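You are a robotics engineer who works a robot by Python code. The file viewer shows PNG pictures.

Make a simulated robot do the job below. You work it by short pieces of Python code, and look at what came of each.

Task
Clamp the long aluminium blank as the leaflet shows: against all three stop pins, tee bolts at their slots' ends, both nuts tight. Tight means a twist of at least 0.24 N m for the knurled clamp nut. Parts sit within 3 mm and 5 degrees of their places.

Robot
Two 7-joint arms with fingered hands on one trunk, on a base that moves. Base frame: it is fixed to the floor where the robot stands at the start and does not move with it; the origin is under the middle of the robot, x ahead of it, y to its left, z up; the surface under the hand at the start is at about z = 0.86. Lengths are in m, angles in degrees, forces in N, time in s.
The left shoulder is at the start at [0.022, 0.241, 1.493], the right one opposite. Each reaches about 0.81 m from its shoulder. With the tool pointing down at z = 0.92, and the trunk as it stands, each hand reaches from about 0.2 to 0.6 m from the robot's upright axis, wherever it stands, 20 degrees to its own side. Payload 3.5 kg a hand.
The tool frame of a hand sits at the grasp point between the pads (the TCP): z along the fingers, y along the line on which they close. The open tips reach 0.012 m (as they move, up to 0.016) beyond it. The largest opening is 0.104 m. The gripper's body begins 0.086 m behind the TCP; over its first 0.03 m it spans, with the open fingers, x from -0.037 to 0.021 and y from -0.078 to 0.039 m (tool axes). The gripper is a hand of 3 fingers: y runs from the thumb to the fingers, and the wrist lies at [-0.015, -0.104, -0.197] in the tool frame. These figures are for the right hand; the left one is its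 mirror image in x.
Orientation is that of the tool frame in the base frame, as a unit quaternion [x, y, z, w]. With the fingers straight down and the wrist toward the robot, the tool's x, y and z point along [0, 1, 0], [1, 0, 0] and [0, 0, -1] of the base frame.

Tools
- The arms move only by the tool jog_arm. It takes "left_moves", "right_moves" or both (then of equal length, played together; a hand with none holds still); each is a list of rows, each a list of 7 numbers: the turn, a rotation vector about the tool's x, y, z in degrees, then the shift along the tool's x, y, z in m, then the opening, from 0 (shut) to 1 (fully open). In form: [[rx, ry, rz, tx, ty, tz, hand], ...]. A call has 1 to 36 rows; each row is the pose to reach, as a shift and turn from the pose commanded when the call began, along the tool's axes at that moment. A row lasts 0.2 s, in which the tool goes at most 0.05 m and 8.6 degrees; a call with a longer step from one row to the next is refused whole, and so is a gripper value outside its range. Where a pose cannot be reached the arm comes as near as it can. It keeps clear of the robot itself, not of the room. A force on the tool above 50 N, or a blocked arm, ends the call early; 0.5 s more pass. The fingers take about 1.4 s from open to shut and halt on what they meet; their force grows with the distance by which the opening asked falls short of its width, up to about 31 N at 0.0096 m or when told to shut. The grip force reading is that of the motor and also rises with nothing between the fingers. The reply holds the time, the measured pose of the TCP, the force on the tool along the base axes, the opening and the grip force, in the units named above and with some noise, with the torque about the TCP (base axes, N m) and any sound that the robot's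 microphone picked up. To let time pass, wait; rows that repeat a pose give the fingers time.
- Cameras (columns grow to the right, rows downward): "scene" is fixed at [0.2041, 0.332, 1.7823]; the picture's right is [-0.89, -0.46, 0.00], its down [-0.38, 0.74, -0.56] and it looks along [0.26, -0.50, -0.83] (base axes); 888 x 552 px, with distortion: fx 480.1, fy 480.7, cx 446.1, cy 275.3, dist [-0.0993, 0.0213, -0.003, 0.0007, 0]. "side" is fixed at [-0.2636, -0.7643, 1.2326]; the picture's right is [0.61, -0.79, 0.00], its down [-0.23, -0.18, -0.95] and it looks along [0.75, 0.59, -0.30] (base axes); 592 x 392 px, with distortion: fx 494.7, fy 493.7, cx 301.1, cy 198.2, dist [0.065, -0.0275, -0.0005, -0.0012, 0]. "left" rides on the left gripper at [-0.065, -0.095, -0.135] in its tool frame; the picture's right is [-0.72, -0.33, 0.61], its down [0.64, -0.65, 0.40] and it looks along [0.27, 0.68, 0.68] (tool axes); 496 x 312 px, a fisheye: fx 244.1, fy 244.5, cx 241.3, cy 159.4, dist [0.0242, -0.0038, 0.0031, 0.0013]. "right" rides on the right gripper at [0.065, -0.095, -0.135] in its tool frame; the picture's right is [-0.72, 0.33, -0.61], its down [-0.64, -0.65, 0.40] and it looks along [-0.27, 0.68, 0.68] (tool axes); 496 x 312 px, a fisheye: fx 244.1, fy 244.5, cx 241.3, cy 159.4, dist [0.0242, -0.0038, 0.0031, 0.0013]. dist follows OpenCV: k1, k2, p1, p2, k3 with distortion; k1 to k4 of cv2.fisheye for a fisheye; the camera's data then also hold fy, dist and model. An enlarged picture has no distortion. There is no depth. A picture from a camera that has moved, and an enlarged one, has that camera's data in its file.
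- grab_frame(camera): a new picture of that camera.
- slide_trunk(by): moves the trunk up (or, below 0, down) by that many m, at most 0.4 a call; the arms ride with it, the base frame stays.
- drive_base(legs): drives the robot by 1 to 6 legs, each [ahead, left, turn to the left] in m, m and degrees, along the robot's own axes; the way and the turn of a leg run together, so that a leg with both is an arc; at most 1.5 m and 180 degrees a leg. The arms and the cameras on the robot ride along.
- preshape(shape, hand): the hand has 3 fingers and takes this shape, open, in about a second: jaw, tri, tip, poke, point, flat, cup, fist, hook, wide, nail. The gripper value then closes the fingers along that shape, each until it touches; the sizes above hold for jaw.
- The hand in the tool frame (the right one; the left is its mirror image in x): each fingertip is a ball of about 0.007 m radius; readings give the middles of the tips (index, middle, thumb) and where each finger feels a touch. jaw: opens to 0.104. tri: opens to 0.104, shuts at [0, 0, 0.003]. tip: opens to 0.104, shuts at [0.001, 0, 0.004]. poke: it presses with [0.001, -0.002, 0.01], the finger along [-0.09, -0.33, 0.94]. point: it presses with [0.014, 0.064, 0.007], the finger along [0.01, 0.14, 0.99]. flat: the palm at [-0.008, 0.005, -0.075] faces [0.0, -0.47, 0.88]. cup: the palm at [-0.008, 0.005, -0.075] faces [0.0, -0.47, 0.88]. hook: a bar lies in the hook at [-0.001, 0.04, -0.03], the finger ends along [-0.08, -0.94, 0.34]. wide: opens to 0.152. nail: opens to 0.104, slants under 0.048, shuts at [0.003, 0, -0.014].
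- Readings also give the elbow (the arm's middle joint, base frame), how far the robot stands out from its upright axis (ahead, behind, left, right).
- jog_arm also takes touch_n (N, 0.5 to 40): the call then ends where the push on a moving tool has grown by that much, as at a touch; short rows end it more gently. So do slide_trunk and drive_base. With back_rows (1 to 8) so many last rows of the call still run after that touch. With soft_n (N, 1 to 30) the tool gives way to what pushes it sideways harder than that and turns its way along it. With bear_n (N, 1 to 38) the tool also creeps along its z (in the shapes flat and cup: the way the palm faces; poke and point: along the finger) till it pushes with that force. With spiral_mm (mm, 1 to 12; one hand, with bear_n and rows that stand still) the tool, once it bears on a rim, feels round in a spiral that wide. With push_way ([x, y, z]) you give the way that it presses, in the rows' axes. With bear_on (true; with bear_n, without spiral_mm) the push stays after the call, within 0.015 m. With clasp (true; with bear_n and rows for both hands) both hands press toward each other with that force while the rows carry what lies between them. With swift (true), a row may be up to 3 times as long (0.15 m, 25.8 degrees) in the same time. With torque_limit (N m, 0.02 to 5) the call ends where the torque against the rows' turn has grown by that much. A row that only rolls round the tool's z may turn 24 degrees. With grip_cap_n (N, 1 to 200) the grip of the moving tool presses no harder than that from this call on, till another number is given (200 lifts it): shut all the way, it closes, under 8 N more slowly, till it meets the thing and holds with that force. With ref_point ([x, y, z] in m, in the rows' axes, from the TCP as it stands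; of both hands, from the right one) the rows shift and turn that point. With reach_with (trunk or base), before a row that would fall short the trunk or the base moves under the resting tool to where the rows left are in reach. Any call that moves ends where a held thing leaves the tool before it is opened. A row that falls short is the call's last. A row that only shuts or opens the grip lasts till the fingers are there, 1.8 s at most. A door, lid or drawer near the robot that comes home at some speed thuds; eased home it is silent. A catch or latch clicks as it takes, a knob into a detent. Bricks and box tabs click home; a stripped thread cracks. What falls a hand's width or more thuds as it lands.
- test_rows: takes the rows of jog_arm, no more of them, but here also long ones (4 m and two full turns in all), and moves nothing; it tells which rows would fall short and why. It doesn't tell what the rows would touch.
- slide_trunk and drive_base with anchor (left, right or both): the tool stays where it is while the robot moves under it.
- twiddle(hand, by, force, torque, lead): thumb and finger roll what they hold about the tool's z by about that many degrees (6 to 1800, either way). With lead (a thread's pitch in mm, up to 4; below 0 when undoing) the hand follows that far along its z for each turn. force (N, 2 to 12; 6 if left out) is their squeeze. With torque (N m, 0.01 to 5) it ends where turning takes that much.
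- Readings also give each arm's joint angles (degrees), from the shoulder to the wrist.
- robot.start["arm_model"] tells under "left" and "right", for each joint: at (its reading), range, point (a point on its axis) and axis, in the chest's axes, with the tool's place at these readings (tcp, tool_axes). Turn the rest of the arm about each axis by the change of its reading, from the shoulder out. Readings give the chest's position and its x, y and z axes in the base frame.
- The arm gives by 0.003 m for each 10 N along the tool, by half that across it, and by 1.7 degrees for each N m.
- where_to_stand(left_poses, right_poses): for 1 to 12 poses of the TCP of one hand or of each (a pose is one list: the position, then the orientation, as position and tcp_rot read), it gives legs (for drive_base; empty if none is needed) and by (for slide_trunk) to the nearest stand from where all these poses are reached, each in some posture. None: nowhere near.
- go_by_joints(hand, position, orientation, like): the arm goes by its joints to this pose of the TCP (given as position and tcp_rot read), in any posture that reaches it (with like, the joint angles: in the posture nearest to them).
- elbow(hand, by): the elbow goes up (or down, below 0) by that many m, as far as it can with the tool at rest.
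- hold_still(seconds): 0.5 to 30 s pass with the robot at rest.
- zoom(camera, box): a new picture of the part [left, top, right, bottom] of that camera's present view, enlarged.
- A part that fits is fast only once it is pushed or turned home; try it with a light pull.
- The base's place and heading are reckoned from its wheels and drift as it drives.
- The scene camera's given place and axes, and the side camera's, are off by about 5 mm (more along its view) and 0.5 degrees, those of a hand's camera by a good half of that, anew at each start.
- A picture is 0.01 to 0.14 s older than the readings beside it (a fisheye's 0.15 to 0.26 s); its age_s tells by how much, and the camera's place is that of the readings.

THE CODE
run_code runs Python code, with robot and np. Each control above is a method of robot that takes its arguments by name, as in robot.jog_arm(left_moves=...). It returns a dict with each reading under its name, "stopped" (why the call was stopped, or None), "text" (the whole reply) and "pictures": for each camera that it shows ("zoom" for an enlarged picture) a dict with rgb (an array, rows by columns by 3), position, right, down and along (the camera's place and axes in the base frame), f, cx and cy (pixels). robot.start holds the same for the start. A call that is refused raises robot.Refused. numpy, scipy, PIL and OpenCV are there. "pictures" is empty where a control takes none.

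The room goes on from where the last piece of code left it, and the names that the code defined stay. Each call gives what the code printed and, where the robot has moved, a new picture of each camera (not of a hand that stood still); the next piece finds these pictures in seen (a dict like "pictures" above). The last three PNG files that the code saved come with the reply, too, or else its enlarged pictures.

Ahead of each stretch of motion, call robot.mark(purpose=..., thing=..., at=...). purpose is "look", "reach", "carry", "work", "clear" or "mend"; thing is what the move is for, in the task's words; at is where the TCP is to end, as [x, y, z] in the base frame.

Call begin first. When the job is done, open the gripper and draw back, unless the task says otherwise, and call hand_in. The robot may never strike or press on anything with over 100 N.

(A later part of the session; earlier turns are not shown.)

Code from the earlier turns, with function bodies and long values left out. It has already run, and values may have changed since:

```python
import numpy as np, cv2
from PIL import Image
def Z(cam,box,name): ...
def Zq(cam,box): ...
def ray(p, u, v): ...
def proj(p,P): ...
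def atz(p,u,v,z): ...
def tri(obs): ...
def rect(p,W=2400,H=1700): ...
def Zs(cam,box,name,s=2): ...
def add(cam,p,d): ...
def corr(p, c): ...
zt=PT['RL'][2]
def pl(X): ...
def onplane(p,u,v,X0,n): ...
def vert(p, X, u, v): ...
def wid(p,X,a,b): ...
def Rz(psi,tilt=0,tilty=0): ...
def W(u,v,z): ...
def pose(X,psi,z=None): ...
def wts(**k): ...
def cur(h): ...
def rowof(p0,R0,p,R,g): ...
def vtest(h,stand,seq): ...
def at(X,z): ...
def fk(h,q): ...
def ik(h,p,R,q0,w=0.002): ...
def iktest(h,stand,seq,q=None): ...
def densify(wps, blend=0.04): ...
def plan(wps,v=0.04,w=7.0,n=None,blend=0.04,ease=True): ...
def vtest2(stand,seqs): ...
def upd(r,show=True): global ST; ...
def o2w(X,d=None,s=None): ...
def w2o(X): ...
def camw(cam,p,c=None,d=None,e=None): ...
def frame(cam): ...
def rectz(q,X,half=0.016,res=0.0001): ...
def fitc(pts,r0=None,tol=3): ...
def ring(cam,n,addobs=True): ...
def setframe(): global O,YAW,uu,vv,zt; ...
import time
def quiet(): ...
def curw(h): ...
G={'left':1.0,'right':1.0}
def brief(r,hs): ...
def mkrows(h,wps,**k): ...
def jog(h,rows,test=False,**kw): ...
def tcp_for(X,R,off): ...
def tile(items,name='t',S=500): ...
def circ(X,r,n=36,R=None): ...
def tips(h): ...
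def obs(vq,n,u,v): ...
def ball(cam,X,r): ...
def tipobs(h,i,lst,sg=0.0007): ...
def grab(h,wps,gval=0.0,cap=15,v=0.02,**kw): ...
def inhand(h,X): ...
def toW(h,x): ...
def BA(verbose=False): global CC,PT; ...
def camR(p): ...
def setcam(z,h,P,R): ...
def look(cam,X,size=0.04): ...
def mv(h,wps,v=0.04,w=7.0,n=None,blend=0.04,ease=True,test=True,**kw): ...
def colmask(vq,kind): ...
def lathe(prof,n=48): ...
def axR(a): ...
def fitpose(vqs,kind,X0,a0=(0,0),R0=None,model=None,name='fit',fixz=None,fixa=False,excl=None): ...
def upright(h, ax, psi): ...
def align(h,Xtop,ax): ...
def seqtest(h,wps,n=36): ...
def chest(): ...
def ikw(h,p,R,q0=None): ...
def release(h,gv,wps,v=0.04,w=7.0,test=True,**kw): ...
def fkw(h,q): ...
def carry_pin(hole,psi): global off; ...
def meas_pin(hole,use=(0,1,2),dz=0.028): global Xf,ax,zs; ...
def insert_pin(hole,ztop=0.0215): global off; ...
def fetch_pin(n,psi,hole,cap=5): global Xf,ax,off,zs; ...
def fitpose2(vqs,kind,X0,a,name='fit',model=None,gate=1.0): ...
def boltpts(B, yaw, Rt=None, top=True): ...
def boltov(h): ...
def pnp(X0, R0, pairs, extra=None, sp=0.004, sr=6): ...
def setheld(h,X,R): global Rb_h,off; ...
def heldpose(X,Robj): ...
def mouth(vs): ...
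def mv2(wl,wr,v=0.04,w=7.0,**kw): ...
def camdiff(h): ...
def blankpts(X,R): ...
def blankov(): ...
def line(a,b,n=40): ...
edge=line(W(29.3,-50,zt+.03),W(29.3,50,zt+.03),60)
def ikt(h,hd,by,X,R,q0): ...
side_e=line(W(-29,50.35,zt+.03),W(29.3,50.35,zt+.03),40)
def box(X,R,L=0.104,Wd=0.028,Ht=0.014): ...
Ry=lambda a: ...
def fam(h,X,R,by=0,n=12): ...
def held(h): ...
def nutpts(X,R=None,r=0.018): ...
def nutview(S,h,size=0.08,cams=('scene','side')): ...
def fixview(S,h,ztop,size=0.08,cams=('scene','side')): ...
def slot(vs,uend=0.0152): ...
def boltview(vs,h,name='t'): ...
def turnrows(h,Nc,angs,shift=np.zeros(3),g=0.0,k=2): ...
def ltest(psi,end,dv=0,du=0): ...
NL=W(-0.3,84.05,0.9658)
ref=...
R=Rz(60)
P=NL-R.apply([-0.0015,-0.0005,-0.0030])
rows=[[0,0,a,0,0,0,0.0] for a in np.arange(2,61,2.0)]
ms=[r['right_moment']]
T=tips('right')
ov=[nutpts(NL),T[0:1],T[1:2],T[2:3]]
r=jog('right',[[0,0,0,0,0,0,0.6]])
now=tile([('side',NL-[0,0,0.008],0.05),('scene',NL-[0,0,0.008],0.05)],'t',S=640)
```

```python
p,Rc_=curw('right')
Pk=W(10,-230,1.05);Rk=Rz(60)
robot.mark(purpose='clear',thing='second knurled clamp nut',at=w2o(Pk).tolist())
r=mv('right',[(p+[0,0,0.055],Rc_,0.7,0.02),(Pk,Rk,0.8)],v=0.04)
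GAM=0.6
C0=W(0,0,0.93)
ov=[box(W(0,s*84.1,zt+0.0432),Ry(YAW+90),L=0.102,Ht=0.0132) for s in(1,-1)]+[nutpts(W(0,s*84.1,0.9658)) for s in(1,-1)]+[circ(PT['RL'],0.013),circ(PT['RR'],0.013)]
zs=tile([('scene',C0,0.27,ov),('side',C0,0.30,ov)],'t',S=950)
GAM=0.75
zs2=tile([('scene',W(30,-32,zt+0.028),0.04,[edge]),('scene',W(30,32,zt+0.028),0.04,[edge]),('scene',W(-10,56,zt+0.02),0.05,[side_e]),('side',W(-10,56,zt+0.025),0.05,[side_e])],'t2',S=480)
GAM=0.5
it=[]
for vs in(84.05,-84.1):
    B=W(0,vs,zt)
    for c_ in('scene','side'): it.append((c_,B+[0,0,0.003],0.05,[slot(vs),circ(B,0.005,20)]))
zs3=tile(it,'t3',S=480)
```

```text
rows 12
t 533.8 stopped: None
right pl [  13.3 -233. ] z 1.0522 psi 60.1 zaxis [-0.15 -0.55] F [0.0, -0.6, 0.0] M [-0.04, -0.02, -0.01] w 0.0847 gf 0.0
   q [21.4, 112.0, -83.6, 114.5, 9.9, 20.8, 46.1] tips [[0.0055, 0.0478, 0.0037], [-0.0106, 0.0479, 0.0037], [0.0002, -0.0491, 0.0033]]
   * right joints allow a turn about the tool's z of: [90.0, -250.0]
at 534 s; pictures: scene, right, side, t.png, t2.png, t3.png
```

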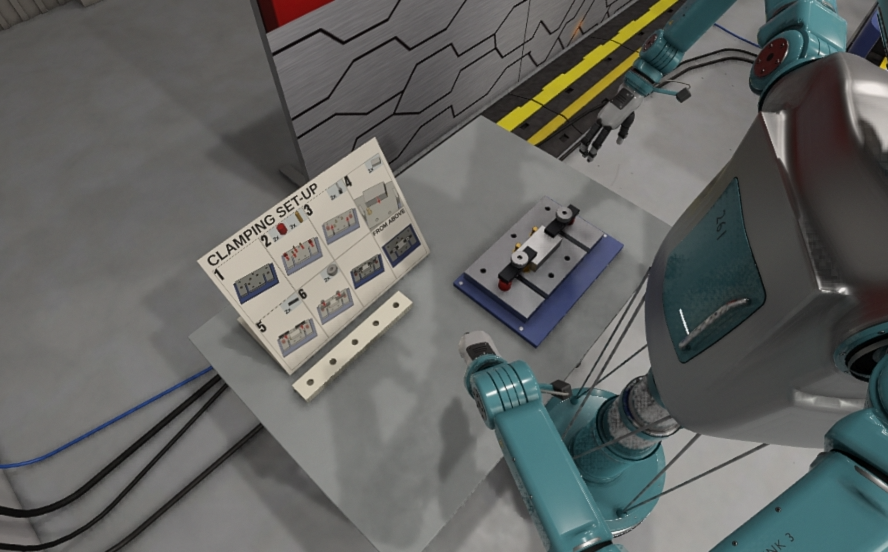

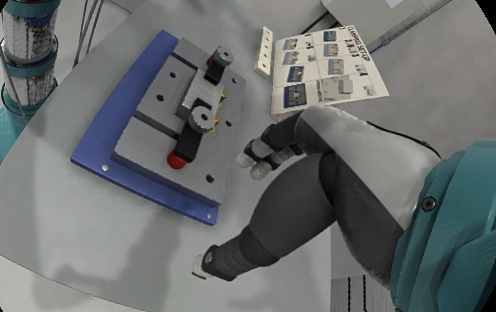

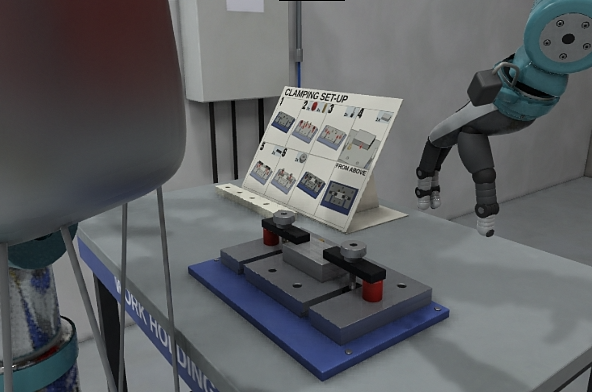

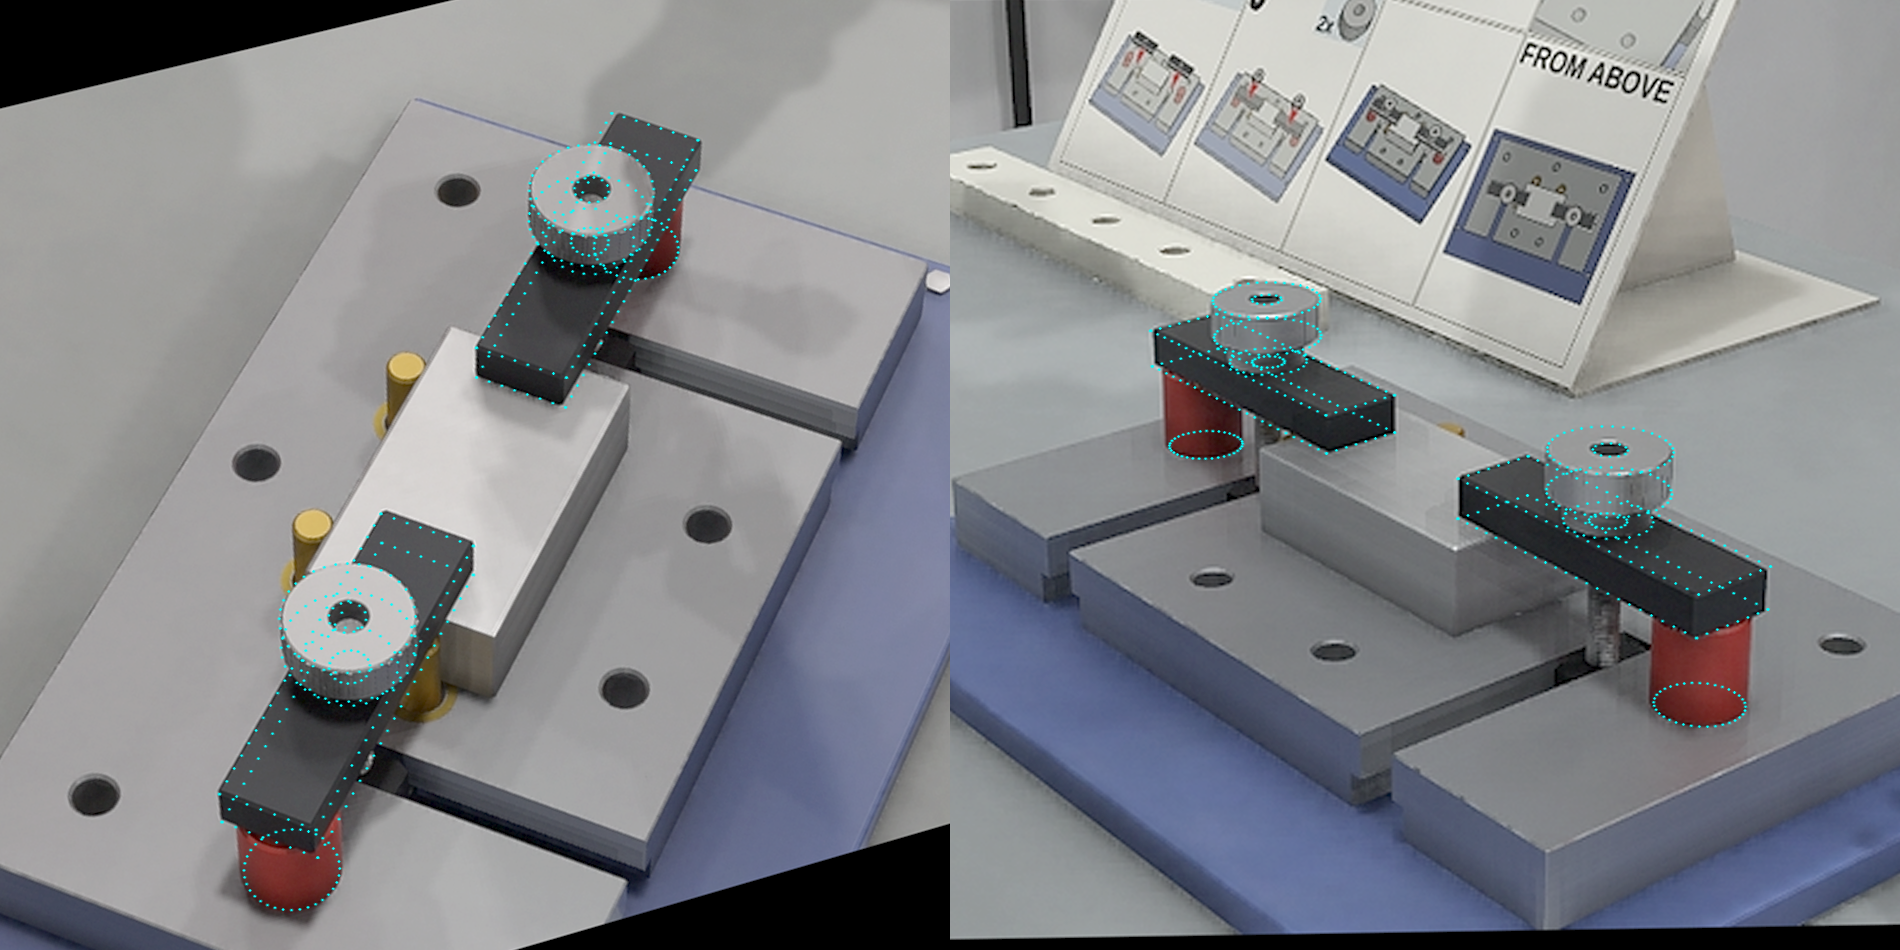

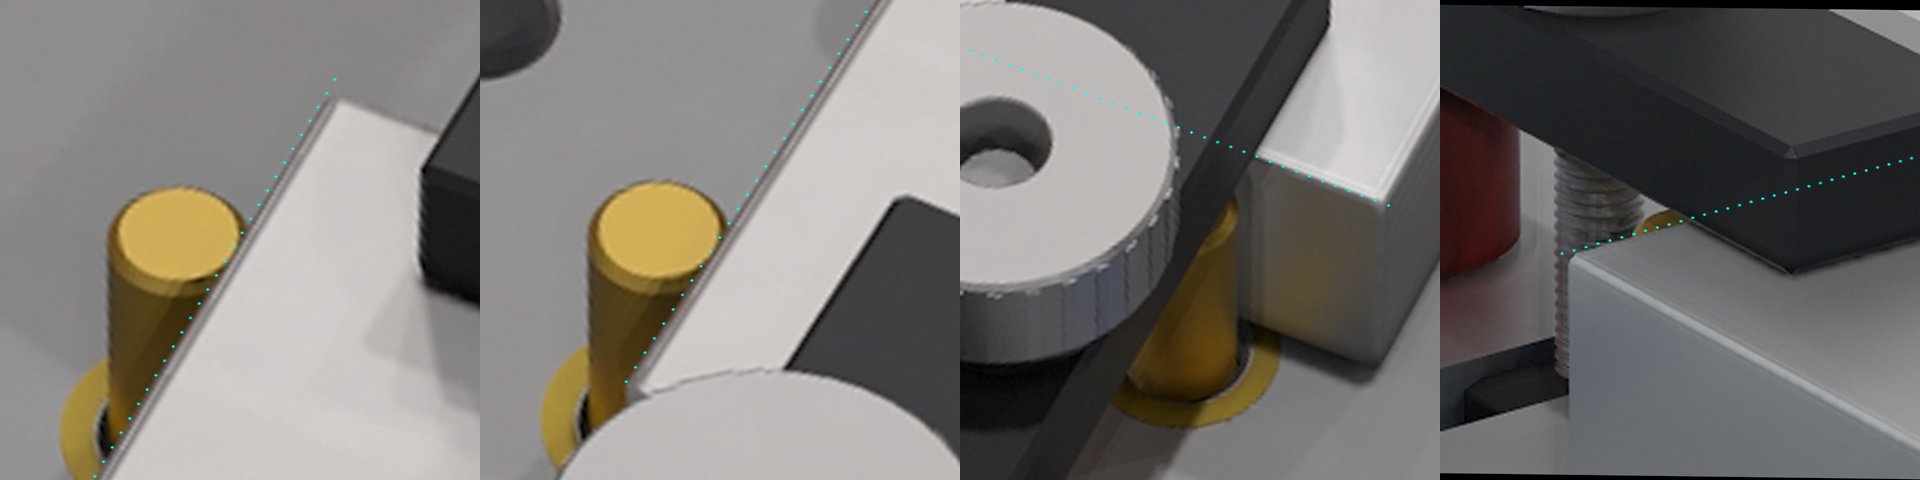

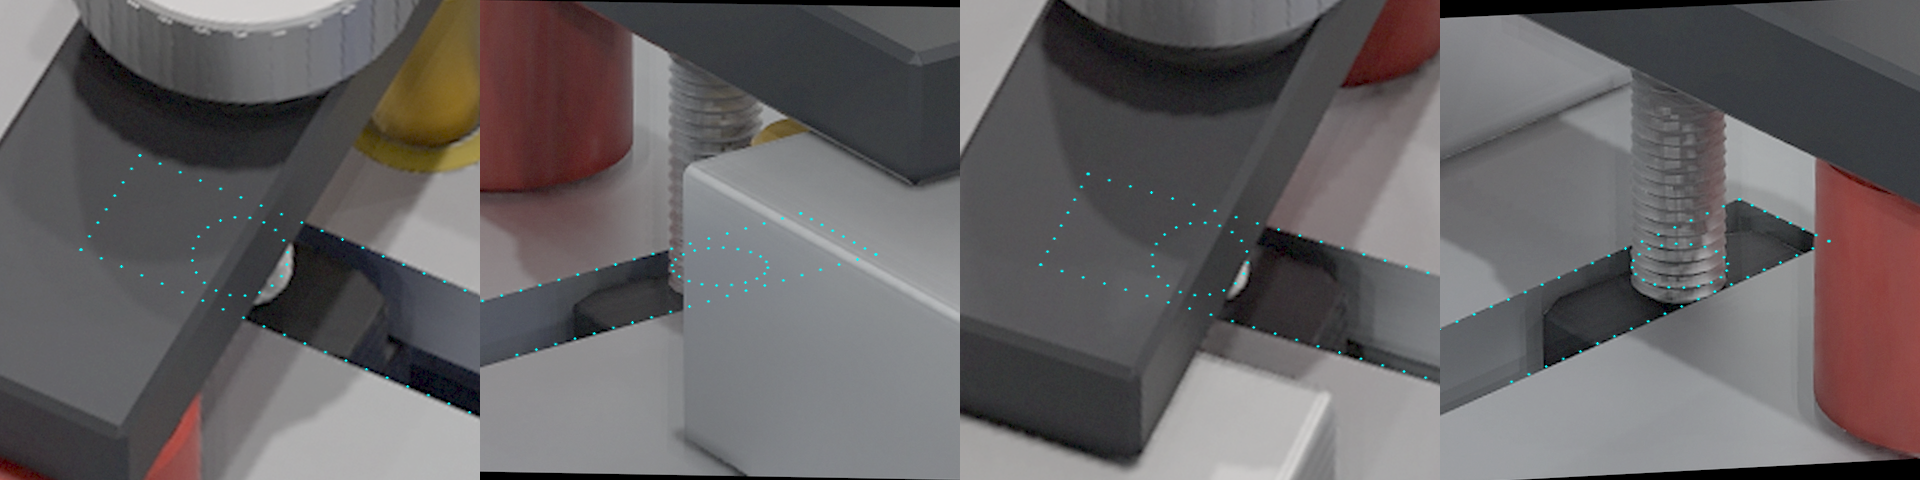

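Request:
hand_in()

```text
Handed in.
```

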